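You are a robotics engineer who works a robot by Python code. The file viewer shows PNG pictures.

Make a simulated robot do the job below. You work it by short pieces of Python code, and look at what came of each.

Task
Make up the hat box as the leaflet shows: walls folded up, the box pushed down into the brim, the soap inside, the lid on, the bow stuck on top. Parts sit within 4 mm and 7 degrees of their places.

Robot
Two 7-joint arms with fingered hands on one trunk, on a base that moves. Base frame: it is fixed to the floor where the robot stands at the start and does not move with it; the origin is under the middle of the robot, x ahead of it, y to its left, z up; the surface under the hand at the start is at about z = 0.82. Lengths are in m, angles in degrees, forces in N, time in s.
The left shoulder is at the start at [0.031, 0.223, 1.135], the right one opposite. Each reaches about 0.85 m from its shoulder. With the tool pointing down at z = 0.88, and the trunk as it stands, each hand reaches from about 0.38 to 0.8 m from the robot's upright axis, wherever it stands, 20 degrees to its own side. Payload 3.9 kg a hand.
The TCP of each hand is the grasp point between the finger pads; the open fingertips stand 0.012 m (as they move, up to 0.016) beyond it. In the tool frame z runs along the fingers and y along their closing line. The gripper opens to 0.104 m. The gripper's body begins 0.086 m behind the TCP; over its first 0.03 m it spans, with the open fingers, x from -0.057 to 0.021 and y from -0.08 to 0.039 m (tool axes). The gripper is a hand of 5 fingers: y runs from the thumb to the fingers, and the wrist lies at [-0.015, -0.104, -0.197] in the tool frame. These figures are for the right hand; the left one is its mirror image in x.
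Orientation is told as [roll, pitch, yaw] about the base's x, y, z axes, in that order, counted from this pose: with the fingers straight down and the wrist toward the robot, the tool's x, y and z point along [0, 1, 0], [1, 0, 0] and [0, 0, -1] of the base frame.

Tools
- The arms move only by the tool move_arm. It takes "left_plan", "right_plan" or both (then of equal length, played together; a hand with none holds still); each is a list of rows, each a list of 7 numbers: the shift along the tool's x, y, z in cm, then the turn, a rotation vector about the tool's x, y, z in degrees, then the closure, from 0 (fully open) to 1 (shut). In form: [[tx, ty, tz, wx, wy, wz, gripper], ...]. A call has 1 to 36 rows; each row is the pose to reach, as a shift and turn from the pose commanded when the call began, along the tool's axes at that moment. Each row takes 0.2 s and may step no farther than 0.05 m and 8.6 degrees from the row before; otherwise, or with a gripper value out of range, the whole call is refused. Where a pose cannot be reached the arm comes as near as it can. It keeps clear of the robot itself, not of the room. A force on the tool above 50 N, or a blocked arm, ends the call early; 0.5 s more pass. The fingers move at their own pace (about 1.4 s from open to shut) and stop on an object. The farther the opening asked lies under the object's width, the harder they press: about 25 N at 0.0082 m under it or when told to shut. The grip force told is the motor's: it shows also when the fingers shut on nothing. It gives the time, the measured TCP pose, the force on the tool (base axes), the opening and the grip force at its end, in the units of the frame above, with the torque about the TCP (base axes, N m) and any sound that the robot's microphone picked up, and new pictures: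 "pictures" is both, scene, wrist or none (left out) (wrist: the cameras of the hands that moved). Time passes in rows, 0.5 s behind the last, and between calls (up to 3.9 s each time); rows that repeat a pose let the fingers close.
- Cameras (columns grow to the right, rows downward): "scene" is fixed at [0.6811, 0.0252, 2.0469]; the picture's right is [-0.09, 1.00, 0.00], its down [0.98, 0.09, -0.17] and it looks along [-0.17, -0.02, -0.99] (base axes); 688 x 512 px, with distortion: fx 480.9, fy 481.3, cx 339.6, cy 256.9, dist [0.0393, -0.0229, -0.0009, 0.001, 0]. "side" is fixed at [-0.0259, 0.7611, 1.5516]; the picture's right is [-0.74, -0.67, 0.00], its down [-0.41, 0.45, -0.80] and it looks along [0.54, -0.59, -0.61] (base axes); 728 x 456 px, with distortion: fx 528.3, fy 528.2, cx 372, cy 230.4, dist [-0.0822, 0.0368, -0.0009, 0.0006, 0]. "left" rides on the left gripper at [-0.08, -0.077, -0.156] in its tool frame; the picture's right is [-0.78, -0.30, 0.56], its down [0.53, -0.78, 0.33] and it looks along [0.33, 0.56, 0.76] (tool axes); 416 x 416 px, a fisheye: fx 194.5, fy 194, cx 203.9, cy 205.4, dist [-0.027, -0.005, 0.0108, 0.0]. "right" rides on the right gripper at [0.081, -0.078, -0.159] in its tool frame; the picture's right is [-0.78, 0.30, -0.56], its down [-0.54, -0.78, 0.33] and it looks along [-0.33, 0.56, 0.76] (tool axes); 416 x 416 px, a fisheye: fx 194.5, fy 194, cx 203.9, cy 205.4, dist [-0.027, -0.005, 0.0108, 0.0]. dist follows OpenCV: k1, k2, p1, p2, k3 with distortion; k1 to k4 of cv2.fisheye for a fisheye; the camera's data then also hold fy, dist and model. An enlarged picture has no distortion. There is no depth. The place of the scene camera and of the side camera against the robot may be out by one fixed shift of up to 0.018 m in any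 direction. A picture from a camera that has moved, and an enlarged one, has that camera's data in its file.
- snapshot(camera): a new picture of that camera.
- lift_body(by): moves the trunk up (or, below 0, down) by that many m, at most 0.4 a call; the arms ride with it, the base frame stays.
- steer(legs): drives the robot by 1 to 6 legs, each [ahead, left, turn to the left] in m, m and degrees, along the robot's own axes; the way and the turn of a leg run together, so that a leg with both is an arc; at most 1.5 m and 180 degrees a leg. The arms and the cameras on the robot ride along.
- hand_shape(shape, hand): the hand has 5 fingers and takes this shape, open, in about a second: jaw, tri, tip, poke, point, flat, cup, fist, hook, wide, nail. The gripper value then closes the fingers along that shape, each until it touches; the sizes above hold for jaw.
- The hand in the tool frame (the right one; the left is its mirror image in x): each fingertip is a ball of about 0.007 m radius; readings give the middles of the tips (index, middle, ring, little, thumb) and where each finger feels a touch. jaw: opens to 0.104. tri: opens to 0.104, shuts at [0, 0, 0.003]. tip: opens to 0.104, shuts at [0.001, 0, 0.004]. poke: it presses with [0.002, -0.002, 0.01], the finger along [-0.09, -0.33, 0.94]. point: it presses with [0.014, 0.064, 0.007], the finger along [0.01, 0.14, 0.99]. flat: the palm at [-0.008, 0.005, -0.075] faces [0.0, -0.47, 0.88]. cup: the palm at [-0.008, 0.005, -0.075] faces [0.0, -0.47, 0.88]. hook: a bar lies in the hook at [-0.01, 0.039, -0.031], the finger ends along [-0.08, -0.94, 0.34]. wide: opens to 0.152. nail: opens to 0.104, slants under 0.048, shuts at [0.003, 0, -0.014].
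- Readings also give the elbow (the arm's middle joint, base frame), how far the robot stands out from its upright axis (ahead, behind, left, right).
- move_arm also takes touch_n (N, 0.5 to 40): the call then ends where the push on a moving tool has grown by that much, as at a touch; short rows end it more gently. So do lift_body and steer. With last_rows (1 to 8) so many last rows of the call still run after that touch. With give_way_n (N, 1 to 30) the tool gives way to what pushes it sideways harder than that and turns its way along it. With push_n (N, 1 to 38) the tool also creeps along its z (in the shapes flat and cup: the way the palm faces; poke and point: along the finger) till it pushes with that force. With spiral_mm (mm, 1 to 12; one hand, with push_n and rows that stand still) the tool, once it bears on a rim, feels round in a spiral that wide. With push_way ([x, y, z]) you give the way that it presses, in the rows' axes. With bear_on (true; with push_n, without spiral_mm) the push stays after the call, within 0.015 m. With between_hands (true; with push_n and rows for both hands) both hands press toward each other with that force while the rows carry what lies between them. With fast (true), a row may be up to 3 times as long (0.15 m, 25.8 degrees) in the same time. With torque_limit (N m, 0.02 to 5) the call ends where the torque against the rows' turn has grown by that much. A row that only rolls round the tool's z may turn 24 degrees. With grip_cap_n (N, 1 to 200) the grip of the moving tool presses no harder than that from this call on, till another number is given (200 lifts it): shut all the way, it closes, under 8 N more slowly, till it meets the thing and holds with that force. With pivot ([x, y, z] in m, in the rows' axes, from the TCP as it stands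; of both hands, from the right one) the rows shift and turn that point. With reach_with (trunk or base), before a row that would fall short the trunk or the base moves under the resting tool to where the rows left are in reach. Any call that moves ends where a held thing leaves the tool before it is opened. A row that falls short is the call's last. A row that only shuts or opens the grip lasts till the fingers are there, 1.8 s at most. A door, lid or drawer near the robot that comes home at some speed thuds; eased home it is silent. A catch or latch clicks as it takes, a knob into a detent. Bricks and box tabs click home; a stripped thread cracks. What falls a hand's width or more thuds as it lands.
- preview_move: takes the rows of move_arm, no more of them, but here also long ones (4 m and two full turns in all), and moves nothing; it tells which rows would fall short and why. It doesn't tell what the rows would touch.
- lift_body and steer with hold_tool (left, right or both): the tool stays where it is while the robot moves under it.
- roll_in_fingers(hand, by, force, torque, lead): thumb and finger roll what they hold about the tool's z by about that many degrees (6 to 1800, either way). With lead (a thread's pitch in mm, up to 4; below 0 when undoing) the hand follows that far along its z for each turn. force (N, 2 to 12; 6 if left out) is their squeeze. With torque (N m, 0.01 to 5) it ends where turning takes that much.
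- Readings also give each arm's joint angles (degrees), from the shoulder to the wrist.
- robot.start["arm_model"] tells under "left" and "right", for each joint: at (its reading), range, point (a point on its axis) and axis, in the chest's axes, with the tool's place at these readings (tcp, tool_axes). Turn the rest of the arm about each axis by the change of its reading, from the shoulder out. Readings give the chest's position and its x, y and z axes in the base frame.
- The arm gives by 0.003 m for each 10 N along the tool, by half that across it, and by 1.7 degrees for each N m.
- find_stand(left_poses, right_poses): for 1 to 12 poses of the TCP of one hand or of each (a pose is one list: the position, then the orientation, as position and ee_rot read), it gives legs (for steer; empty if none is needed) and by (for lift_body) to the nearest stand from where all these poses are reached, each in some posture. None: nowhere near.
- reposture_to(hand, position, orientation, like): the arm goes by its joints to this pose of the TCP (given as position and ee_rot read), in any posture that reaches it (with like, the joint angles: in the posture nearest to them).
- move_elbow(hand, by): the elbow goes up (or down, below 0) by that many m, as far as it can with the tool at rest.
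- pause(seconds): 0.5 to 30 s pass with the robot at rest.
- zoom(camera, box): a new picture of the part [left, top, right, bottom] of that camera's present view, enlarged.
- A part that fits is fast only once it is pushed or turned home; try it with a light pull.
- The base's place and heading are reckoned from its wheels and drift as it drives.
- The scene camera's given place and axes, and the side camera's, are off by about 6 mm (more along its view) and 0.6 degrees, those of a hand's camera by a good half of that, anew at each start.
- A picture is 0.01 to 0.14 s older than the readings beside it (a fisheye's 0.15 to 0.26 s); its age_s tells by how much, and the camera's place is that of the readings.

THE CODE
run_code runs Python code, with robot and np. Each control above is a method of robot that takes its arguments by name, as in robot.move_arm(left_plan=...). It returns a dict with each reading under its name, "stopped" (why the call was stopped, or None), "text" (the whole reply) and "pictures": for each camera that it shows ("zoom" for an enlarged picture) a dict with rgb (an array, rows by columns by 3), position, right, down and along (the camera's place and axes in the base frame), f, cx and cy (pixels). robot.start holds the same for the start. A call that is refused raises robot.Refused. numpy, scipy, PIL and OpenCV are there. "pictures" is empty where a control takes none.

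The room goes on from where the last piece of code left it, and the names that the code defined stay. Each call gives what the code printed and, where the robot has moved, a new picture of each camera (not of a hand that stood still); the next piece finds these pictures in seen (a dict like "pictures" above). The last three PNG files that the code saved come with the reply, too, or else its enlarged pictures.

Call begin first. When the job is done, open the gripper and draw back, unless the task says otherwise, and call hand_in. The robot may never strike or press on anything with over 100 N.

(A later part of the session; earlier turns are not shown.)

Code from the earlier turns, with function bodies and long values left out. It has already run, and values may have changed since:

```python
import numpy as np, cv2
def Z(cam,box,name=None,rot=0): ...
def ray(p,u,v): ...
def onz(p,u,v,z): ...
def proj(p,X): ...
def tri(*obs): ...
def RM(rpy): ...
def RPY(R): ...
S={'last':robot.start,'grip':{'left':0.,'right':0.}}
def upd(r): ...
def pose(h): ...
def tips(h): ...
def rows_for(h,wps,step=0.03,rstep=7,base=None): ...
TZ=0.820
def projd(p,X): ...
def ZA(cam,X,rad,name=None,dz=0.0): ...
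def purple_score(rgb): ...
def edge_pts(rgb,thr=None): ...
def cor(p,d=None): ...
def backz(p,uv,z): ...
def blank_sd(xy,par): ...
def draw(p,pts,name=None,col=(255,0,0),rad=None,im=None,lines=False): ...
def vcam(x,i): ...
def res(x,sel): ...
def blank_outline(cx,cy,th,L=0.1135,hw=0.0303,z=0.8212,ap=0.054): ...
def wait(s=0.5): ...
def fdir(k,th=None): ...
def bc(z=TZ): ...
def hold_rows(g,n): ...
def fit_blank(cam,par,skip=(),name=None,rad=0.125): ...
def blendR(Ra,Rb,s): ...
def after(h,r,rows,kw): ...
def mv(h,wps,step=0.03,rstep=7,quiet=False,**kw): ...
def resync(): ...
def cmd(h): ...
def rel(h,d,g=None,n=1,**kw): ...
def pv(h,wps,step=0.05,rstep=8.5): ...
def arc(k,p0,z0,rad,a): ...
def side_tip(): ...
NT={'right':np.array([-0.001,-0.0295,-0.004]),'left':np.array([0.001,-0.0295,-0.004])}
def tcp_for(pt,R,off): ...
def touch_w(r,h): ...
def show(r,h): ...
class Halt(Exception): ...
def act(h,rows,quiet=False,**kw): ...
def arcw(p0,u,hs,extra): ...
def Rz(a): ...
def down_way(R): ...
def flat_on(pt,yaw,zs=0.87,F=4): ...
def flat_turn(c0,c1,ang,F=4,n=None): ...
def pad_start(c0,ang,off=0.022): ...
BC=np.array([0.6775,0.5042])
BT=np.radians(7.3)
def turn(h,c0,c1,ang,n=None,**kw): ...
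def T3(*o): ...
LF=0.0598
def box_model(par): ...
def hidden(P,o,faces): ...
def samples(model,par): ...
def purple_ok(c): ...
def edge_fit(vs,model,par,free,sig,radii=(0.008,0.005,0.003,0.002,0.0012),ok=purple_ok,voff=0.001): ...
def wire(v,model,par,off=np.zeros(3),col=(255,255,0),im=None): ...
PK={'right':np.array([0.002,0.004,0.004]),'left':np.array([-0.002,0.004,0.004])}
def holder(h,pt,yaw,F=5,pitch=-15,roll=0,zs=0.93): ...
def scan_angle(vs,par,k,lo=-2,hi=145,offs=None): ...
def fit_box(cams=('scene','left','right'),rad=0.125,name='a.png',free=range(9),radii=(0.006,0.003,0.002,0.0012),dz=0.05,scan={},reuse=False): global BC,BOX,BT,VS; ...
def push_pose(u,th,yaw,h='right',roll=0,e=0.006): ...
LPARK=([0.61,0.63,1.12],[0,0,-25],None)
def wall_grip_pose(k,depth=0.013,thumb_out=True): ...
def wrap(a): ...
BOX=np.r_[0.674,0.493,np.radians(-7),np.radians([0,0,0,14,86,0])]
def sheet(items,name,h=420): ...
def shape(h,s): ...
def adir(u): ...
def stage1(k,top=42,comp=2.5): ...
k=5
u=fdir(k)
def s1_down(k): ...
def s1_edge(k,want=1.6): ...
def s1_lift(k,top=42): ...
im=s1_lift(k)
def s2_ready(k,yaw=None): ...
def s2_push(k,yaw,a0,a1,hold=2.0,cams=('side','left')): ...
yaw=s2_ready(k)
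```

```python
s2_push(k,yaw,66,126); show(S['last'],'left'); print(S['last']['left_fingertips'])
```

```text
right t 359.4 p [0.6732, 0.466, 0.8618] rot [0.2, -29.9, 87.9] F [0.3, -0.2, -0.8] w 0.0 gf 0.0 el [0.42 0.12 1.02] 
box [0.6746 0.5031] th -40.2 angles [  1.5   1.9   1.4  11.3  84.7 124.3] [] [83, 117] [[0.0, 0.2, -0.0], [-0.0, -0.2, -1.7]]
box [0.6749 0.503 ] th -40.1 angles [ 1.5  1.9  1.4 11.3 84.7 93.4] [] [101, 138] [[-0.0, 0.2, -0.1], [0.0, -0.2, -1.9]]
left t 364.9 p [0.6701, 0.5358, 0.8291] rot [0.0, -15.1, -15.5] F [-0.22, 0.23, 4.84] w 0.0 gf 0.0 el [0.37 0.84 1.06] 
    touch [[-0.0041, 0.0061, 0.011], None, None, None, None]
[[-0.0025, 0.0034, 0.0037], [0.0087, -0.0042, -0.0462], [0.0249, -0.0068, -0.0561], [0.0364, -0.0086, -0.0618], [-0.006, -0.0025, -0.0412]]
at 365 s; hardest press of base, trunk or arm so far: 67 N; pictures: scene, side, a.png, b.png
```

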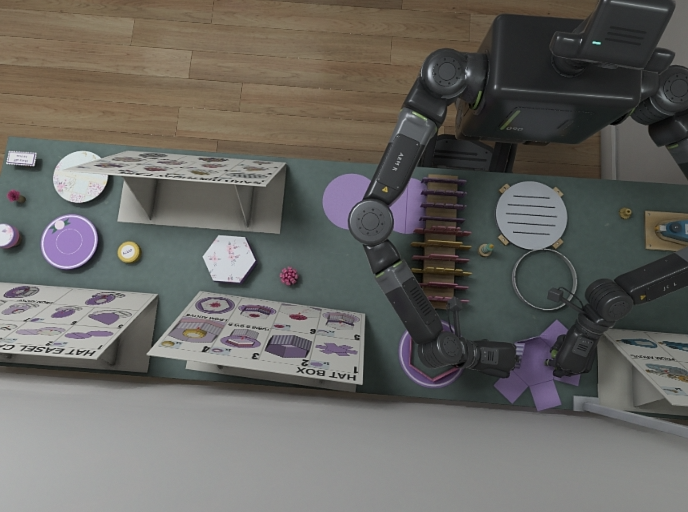

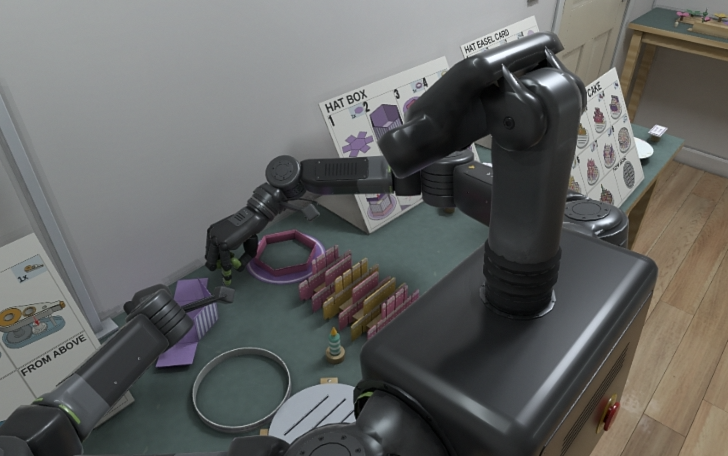

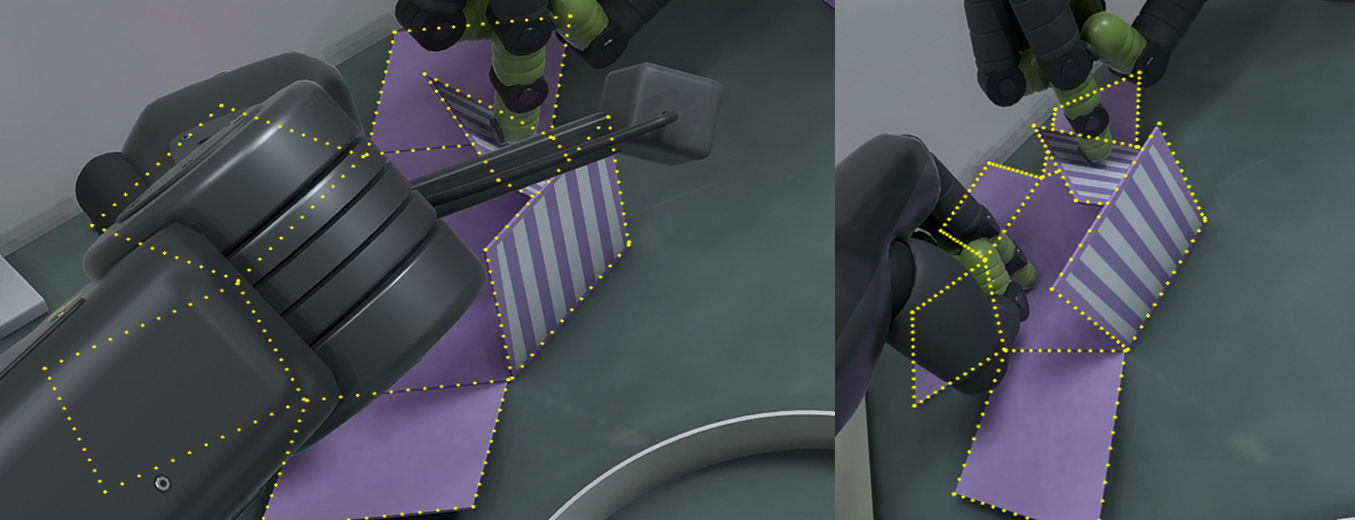

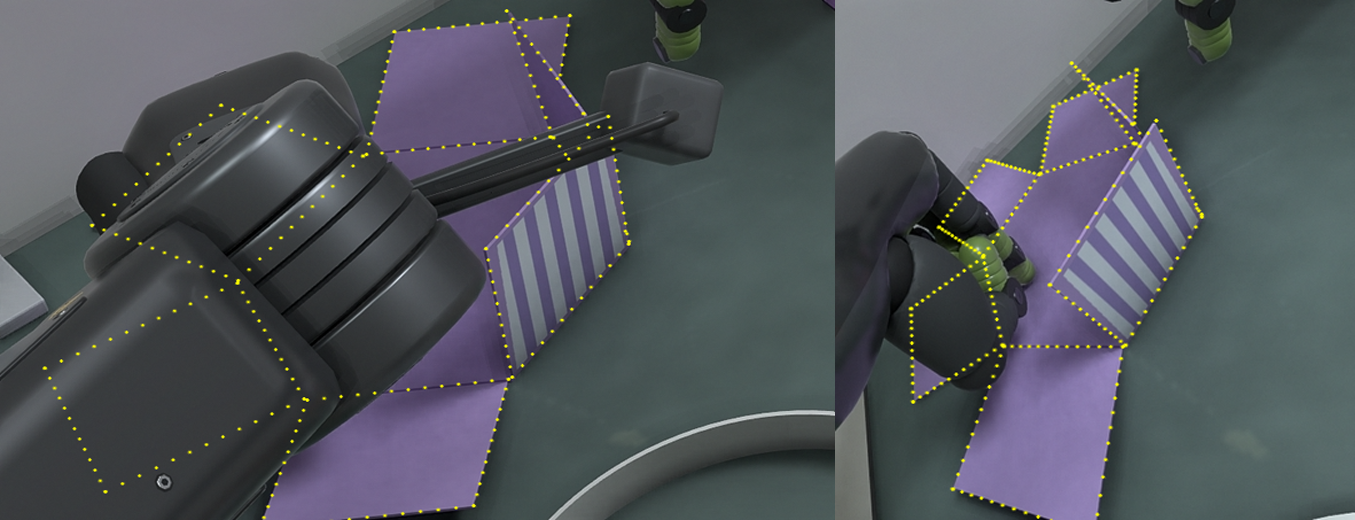

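```python
def unhold():
    S['cmd']['left']=pose('left')
    mv('left',[(cmd('left')+[0,0,0.085],None,None,6)],quiet=True)
    mv('left',[(cmd('left')+[-0.01,0.02,0.06],None,None),LPARK],quiet=True)
def rotate_by_wall(k,knext,sta=-106,ct=(0.670,0.492)):
    global BOX
    ct=np.array(ct); p,R=wall_grip_pose(k,depth=0.014)
    mv('right',[(cmd('right')*[1,1,0]+[0,0,max(0.94,cmd('right')[2])],None,None,3)],quiet=True)
    if S['last']['right_shape']!='tri': shape('right','tri')
    mv('right',[(p+[0,0,0.07],R,0.68),(p+[0,0,0.03],R,None,3)],quiet=True)
    r=mv('right',[(p,R,None,5)],touch_n=3,quiet=True)
    if r['stopped']: print('stopped on the way down',r['right_position'],p); mv('right',[(p,R,None,3)],touch_n=3)
    mv('right',[(None,None,0.9,1)],grip_cap_n=10,quiet=True); mv('right',[(None,None,1.0,1)],quiet=True); r=wait(); show(r,'right')
    if r['right_finger_force']<3 or not r.get('right_touch'): raise Halt('no grip')
    ang=wrap(sta-np.degrees(BT+knext*np.pi/3)); print('turn',ang)
    rel('right',np.r_[ct-BC,0.0005],n=3,quiet=True)
    r=turn('right',ct,ct,ang,n=int(abs(ang)/2.2)+1,touch_n=4); wait()
    if r['stopped']: raise Halt('turn stopped')
    rel('right',[0,0,-0.001],n=2,quiet=True)
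    mv('right',[(None,None,0.9,1)],quiet=True); mv('right',[(None,None,0.7,1)],quiet=True); rel('right',[0,0,0.05],n=5,quiet=True)
    mv('right',[(cmd('right')+[0,0,0.04],None,None),([0.63,0.31,1.0],[0,-5,65],None)],quiet=True); wait()
    BOX[:2]=ct; BOX[2]+=np.radians(ang)
    fit_box(cams=('scene','side','right','left'),radii=(0.012,0.006,0.003,0.0015),name='c.png')
unhold(); rotate_by_wall(5,0)
```

```text
right t 379.3 p [0.6661, 0.4532, 0.8692] rot [0.0, 3.6, 80.1] F [-0.24, -0.08, -0.26] w 0.0 gf 9.4 el [0.44 0.15 1.12] 
    touch [[0.0087, -0.0012, 0.0031], [-0.0084, -0.0002, 0.0033], None, None, [0.0001, -0.0011, 0.003]]
turn -65.89371788665409
right t 386.6 p [0.6221, 0.4794, 0.871] rot [0.1, 3.4, 14.2] F [0.0, 0.5, 0.2] w 0.0 gf 9.9 el [0.44 0.18 1.19] 
    touch [[0.0088, -0.0003, 0.0028], [-0.0091, -0.0007, 0.003], None, None, [-0.0002, -0.0007, 0.0032]]
box [0.6665 0.4956] th -104.0 angles [ 0.4  1.2  1.8 12.1 85.  93.2] [] [192, 189, 186, 191] [[0.6, -0.0, -0.2], [0.2, 0.0, 0.4], [-0.9, 1.2, 0.5], [0.0, -1.2, 0.2]]
at 394 s; hardest press of base, trunk or arm so far: 67 N; pictures: scene, right, left, side, c.png
```

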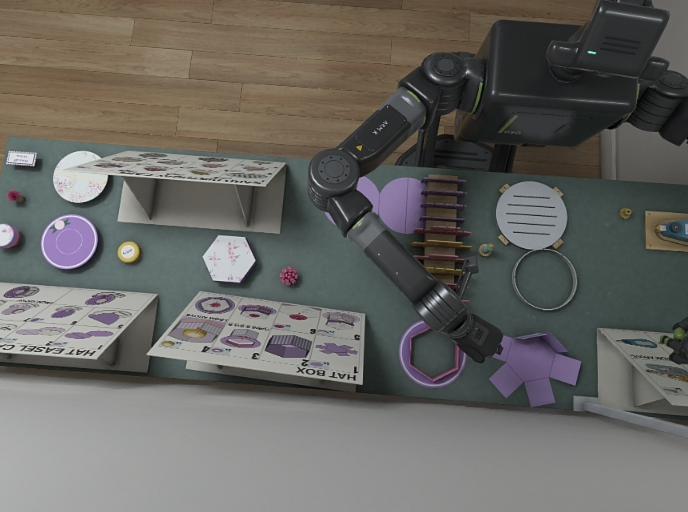

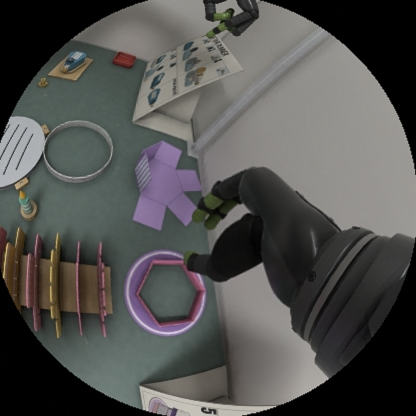

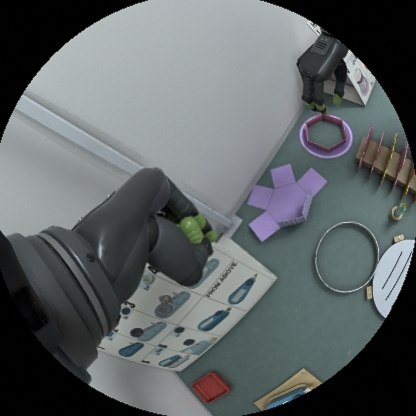

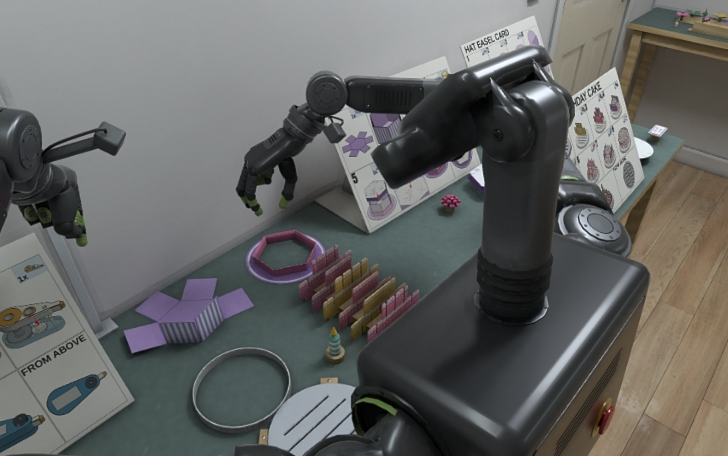

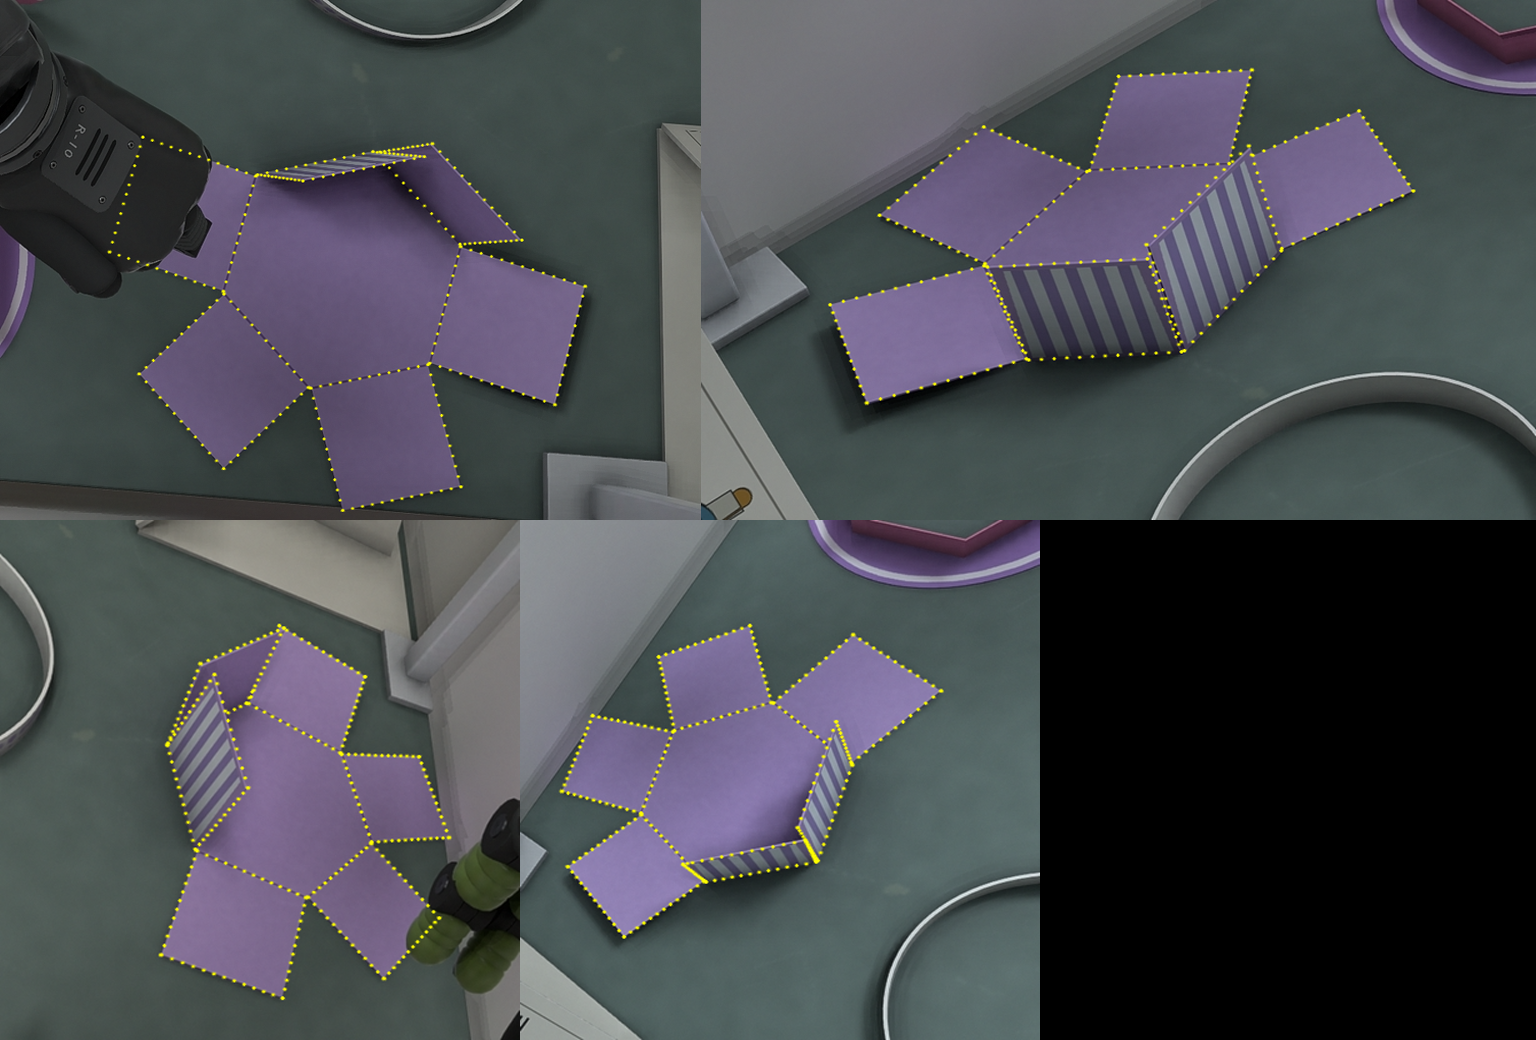

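```python
k=0; u=fdir(k); wv=np.array([-u[1],u[0],0]); print(wv)   # wv: toward the far side
def holder_pre(pt,yaw,pitch=-15,z=0.86,roll=0):
    R=RM([roll,pitch,yaw]); pt=np.array([pt[0],pt[1],0.])
    if cmd('left')[2]>1.05: mv('left',[([0.63,0.58,1.03],[0,-10,-15],None)],quiet=True)
    mv('left',[(tcp_for(pt+[0,0,0.94],R,PK['left']),R,None),(tcp_for(pt+[0,0,0.90],R,PK['left']),R,None,3)],quiet=True)
    r=mv('left',[(tcp_for(pt+[0,0,z],R,PK['left']),R,None)],step=0.006,touch_n=3); return pt,R
def holder_fin(pt,R,F=5):
    for i in range(3):
        r=mv('left',[(tcp_for(pt+[0,0,0.818],R,PK['left']),R,None)],step=0.003,touch_n=2.5,quiet=True)
        if r.get('left_touch') or r['left_position'][2]<0.834: break
        r=wait()
        if r['left_mean force'][2]>1: raise Halt('holder landed on something')
    if r['left_position'][2]>0.837: raise Halt('holder high')
    return act('left',hold_rows(0,6),push_n=F,push_way=down_way(R),bear_on=True)
pt,Rh=holder_pre(bc()-u*0.024+wv*0.018,adir(u)+88,z=0.845); wait()
a=ZA('right',bc(),0.08,dz=0.09); b=ZA('left',bc(),0.07,dz=0.06); c=ZA('scene',bc(),0.11)
sheet([a,b,c],'a.png',520)
```

```text
[ 0.9702 -0.2422  0.    ]
left t 401.2 p [0.6863, 0.5167, 0.8466] rot [0.0, -15.0, -16.1] F [0.4, 0.6, 0.2] w 0.0 gf 0.0 el [0.39 0.83 1.07]
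at 402 s; hardest press of base, trunk or arm so far: 67 N; pictures: scene, left, side, a.png
```

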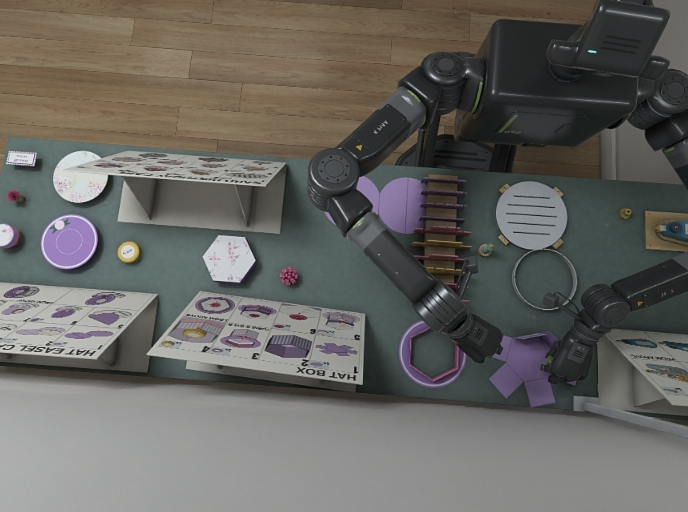

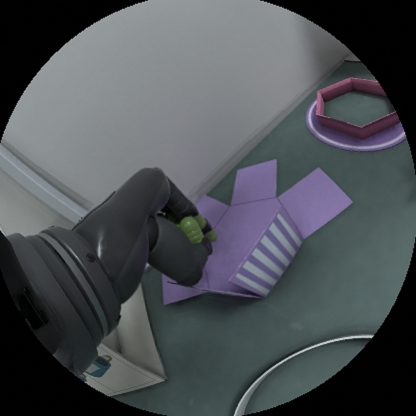

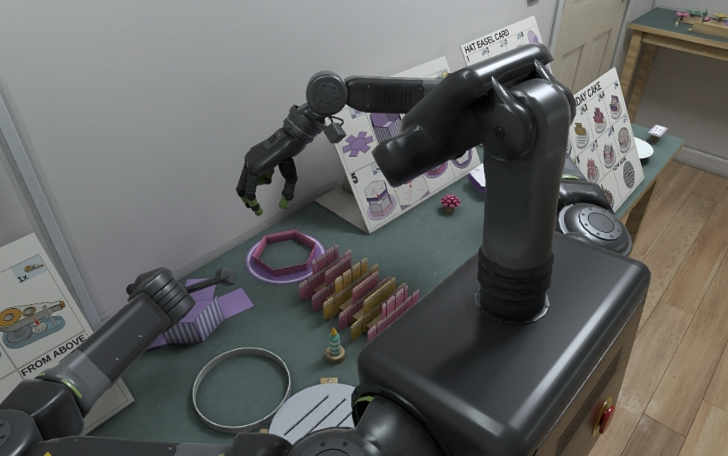

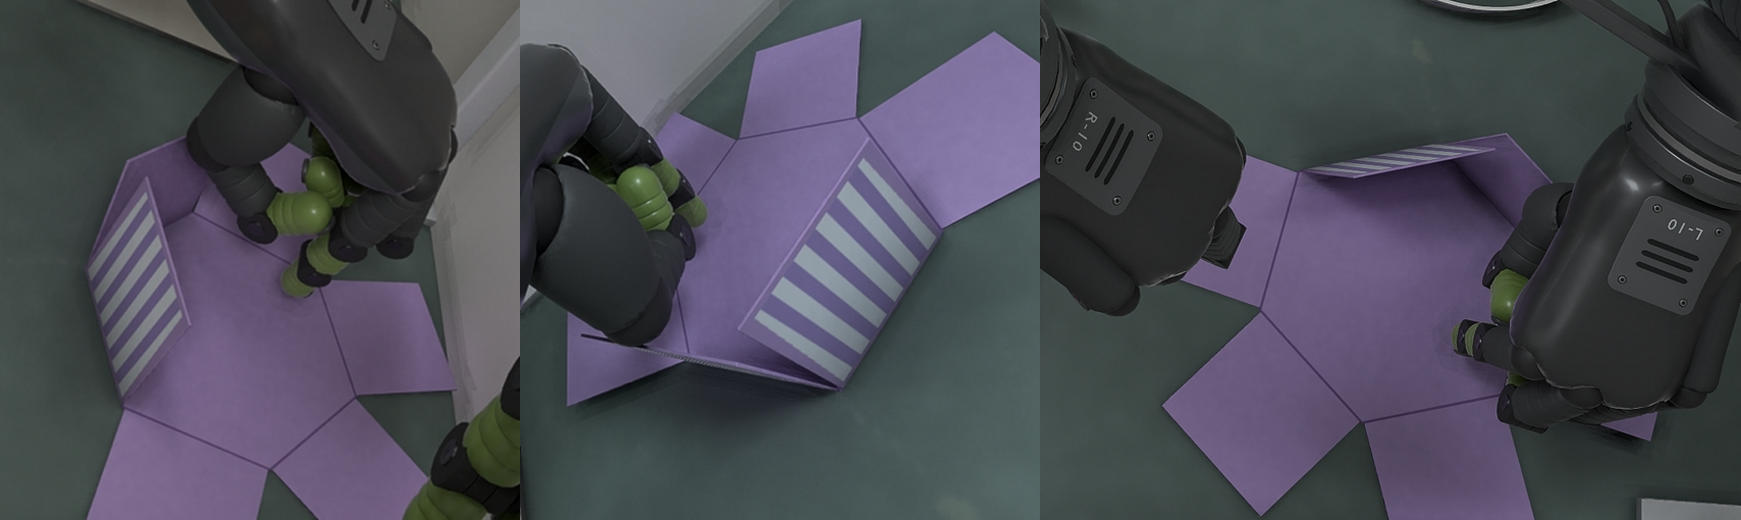

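```python
qa,qb,qc=cor(a),cor(b),cor(c); s1=416/520; s3=510/520
p,R=pose('left')
def tool(X): return R.T@(X-p)
def boxc(X): return np.array([-(X-bc())@u,(X-bc())@wv,X[2]-TZ])
for nm,o in {'thumbMCP':[(qa,s1,213,140),(qb,s1,122,315),(qc,s3,1560-1040,212)],'thumbIP':[(qa,s1,262,222),(qb,s1,150,243),(qc,s3,1503-1040,272)],'thumbtip':[(qa,s1,312,213),(qb,s1,118,187)],'midPIP':[(qa,s1,398,243),(qc,s3,1518-1040,410)]}.items():
    X,e=T3(*o); print(nm,'tool',tool(X),'box',boxc(X),e)
z1=ZA('right',p+[0,0,0.02],0.06,dz=0.07); sheet([z1],'a.png',800)
```

```text
thumbMCP tool [ 0.0014 -0.0445 -0.0507] box [ 0.0285 -0.0421  0.064 ] [0.0021 0.0038 0.0021]
thumbIP tool [-0.0054 -0.0198 -0.0284] box [ 0.0206 -0.0127  0.0488] [0.0005 0.0008 0.0006]
thumbtip tool [-0.0097 -0.0035 -0.0453] box [ 0.0159 -0.0015  0.0694] [0.0007 0.0007]
midPIP tool [ 0.0115  0.0339 -0.0272] box [0.0356 0.0401 0.0616] [0.0002 0.0002]
at 402 s; hardest press of base, trunk or arm so far: 67 N; pictures: a.png
```

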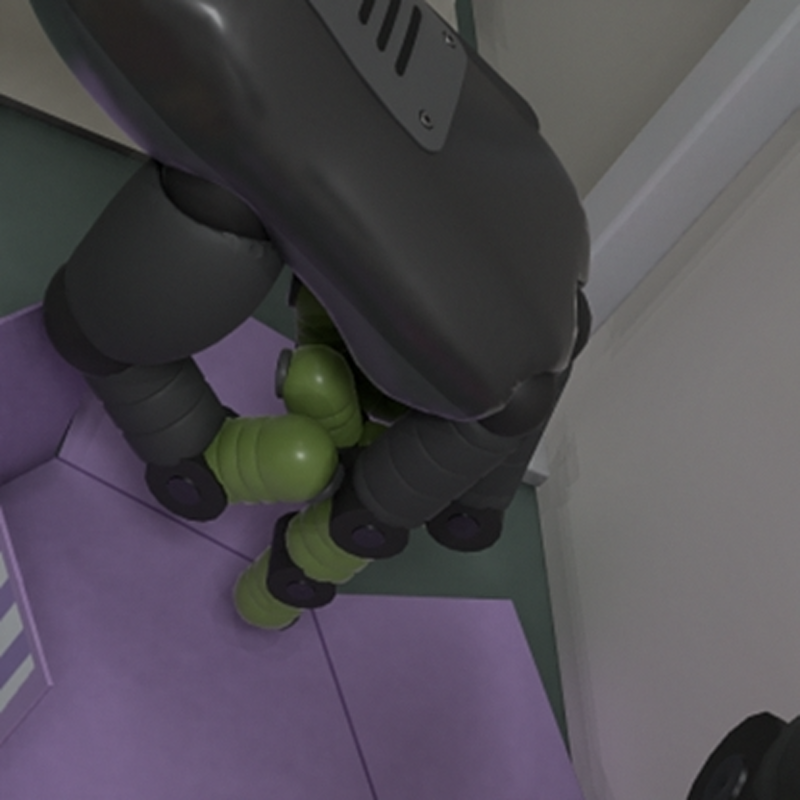

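```python
pt=(bc()-u*0.019+wv*0.030)*[1,1,0]
mv('left',[(tcp_for(pt+[0,0,0.843],Rh,PK['left']),Rh,None,3)],quiet=True)
holder_fin(pt,Rh)
LAT=0.012
def s1_down(k,lat=0.0):
    u=fdir(k); wv=np.array([-u[1],u[0],0]); yaw=adir(-u); Rn=RM([0,-6,yaw]); pe=bc()+u*0.120+wv*lat
    if S['last']['right_shape']!='nail': shape('right','nail')
    mv('right',[(tcp_for(pe+[0,0,0.11]+u*0.02,Rn,NT['right']),Rn,0.52)],quiet=True,grip_cap_n=15); wait()
    mv('right',[(tcp_for(pe+[0,0,0.06]+u*0.005,Rn,NT['right']),Rn,None,3),(tcp_for(pe+[0,0,0.010],Rn,NT['right']),Rn,None,5)],quiet=True)
    for i in range(3):
        r=mv('right',[(tcp_for(pe-[0,0,0.006],Rn,NT['right']),Rn,None)],step=0.002,touch_n=2,quiet=True)
        if r.get('right_touch'): break
    print('down',touch_w(r,'right'),r['right_fingertips'][4])
    r=rel('right',[0,0,-0.0005],n=3,quiet=True)
s1_down(k,LAT); wait()
a=ZA('side',bc()+u*0.03,0.1,dz=0.08); b=ZA('left',bc()+u*0.04,0.07,dz=0.07)
sheet([a,b],'a.png',560)
```

```text
left t 406.2 p [0.6965, 0.5096, 0.8308] rot [-0.1, -15.2, -16.1] F [-0.48, -0.16, 3.62] w 0.0 gf 0.1 el [0.39 0.81 1.06] 
    touch [[-0.0043, 0.0023, 0.0102], None, None, None, None]
down [None, None, None, None, array([0.6516, 0.377 , 0.822 ])] [0.0013, -0.0326, -0.0128]
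at 415 s; hardest press of base, trunk or arm so far: 67 N; pictures: scene, right, left, side, a.png
```

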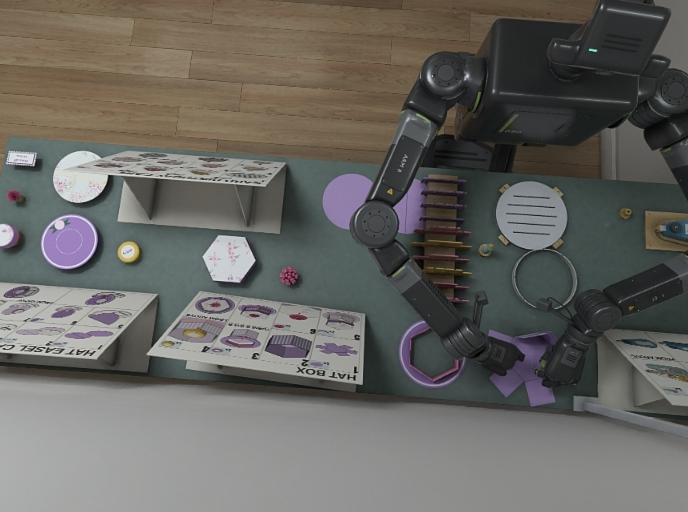

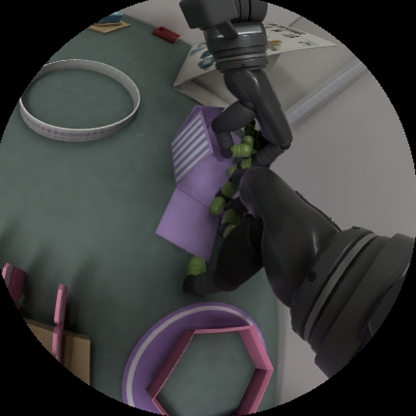

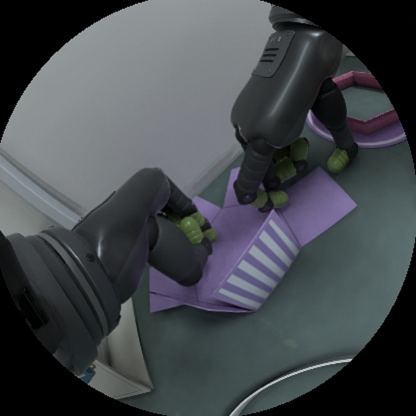

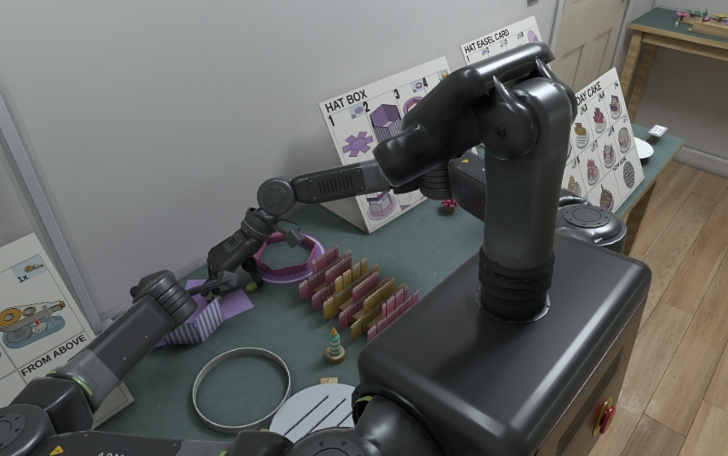

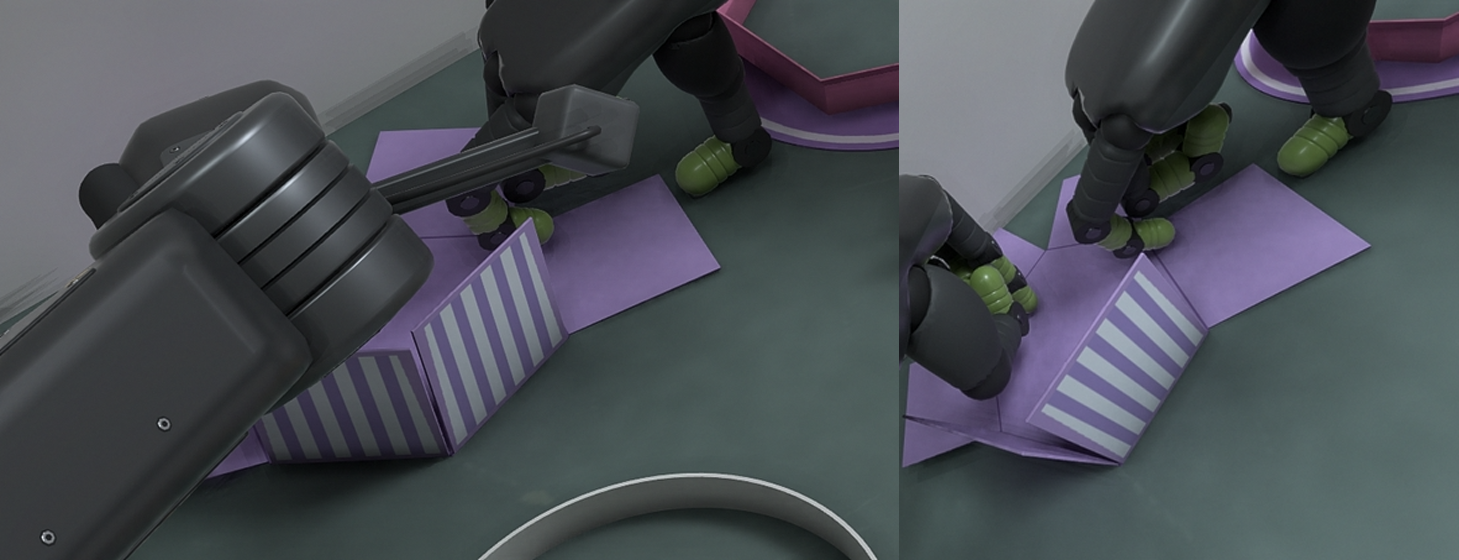

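```python
s1_edge(k,want=1.2); im=s1_lift(k,top=39.5)
fit_box(cams=('side','left'),free=[0,1,2,3+k],scan={k:(0,45)},name='c.png')
if BOX[3+k]<np.radians(12): raise Halt('flap not raised')
yaw=s2_ready(k); s2_push(k,yaw,np.degrees(BOX[3+k]),122)
```

```text
radial 0.1179 push -0.56 Fz 1.65 [None, None, None, None, [-0.0026, -0.0281, -0.0051]]
radial 0.1157 push 1.07 Fz 2.67 [None, None, None, None, [-0.0029, -0.0276, -0.0046]]
radial 0.1152 push 0.77 Fz 2.47 [None, None, None, None, [-0.0029, -0.0282, -0.0046]]
radial 0.1126 push 0.69 Fz 2.73 [None, None, None, None, [-0.0003, -0.0284, -0.005]]
radial 0.1138 push 1.76 Fz 2.96 [None, None, None, None, [-0.0021, -0.0276, -0.0051]]
right t 424.3 p [0.659, 0.4122, 0.8276] rot [-0.2, -6.0, 76.0] F [-0.6, -1.2, -0.2] w 0.049 gf 0.0 el [0.43 0.08 1.06] 
    touch [None, None, None, None, [0.002, -0.0277, -0.0068]]
right t 427.1 p [0.6607, 0.4253, 0.8552] rot [-0.2, -6.0, 76.0] F [0.3, -0.6, 1.1] w 0.049 gf 0.0 el [0.43 0.08 1.08] 
box [0.6621 0.4979] th -104.7 angles [ 8.1  1.2  1.8 12.1 85.  93.2] [] [35, 115] [[-0.1, 0.2, -0.2], [0.1, -0.2, -0.3]]
Traceback (most recent call last):
  File "code75", line 3, in <module>
    if BOX[3+k]<np.radians(12): raise Halt('flap not raised')
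                                ^^^^^^^^^^^^^^^^^^^^^^^^^^^^^
Halt: flap not raised
at 431 s; hardest press of base, trunk or arm so far: 67 N; pictures: scene, right, side, c.png
```

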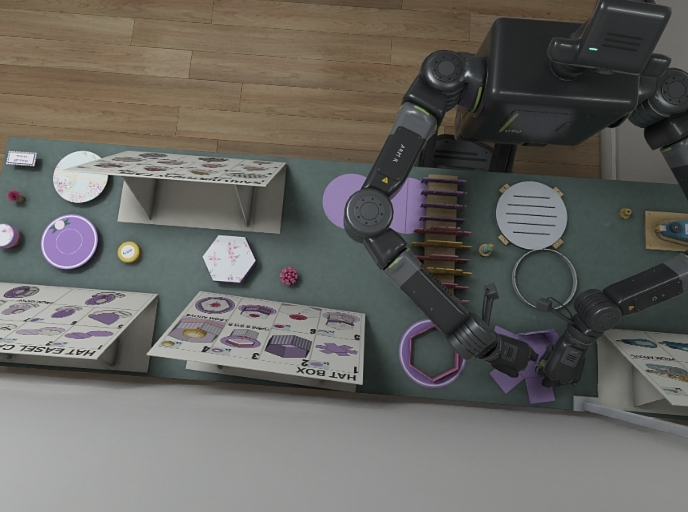

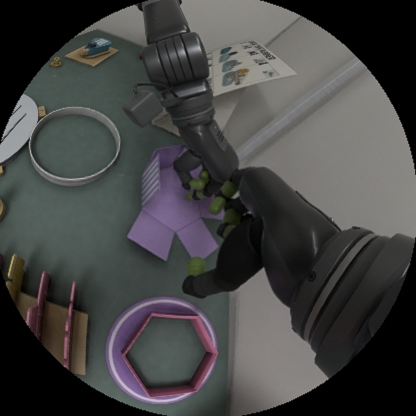

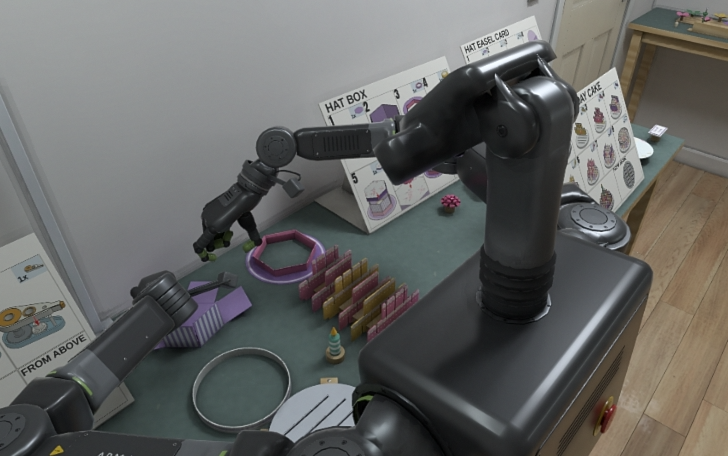

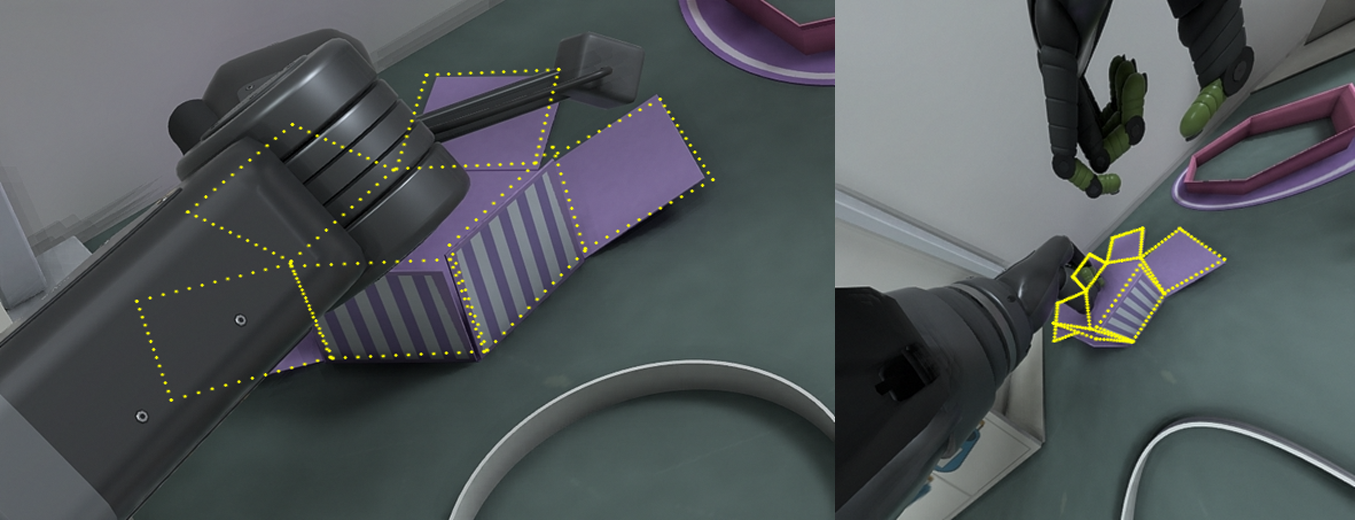

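```python
BOX[3]=np.radians(13); BOX[:2]+=[-0.003,0.001]
fit_box(cams=('side','right','left','scene'),rad=0.11,radii=(0.008,0.005,0.003,0.0015),scan={k:(0,45)},name='c.png'); sheet([im],'b.png',450); show(S['last'],'left')
```

```text
box [0.6587 0.5003] th -107.1 angles [18.2  1.3  2.7 10.9 84.4 92.7] [] [89, 148, 141, 96] [[0.3, -0.0, 0.2], [-1.6, 0.7, -0.8], [0.5, -0.5, -0.5], [0.8, -0.1, -0.2]]
left t 430.9 p [0.6977, 0.5103, 0.8301] rot [-0.1, -15.2, -16.0] F [-0.31, 0.08, 5.33] w 0.0 gf 0.1 el [0.39 0.81 1.06] 
    touch [[-0.0073, -0.0073, 0.0068], None, None, None, None]
at 431 s; hardest press of base, trunk or arm so far: 67 N; pictures: c.png, b.png
```

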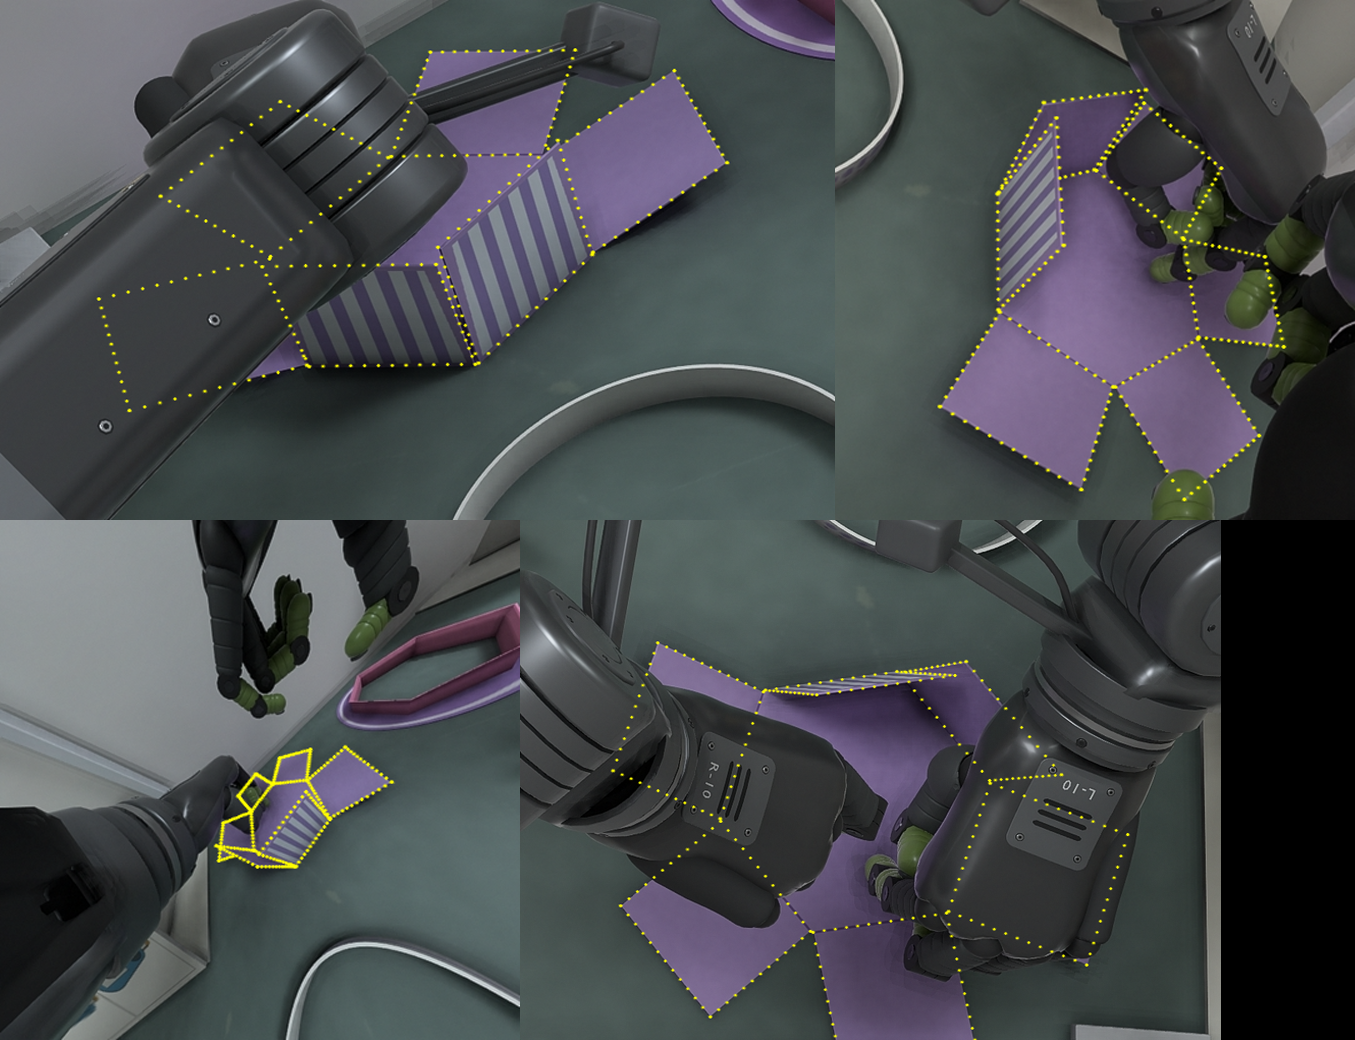

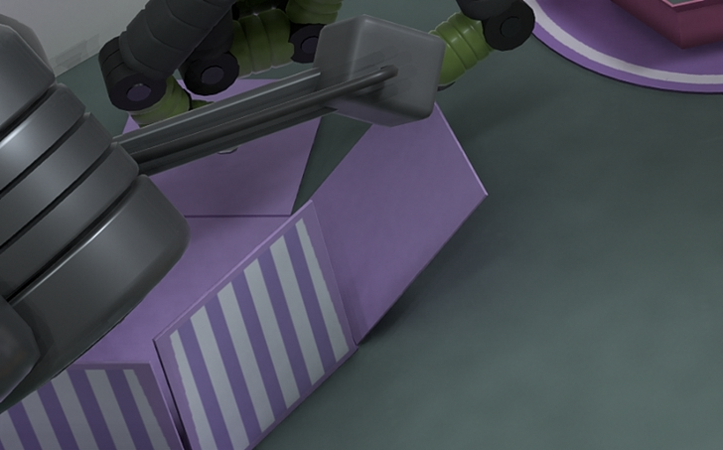

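```python
yaw=s2_ready(k); s2_push(k,yaw,np.degrees(BOX[3+k]),122,cams=('side','left','right'))
```

```text
elbow [0.4001, 0.018, 1.1176]
right t 439.0 p [0.6229, 0.3751, 0.8394] rot [0.2, -17.4, 85.2] F [0.2, -0.2, -0.2] w 0.0003 gf 0.0 el [0.4  0.03 1.07] 
right t 447.4 p [0.6477, 0.4559, 0.8658] rot [0.3, -29.6, 84.9] F [-0.7, -1.4, -0.9] w 0.0003 gf 0.0 el [0.41 0.07 1.02] | STOP: stopped in row 11 (right hand): the force on the tool changed by as much as was asked; the commanded pose now 
    touch [[-0.0033, 0.0013, 0.0087], None, None, None, None]
box [0.6611 0.5009] th -108.6 angles [107.9   1.3   2.7  10.9  84.4  92.7] [] [41, 105, 64] [[0.1, 0.6, -0.1], [0.2, -0.6, -0.8], [-0.3, 0.0, 0.5]]
box [0.6623 0.5015] th -108.3 angles [77.   1.3  2.7 10.9 84.4 92.7] [] [87, 139, 66] [[0.1, 0.6, -0.1], [0.1, -0.8, -0.4], [-0.2, 0.2, -0.2]]
at 453 s; hardest press of base, trunk or arm so far: 67 N; pictures: scene, right, side, a.png, b.png
```

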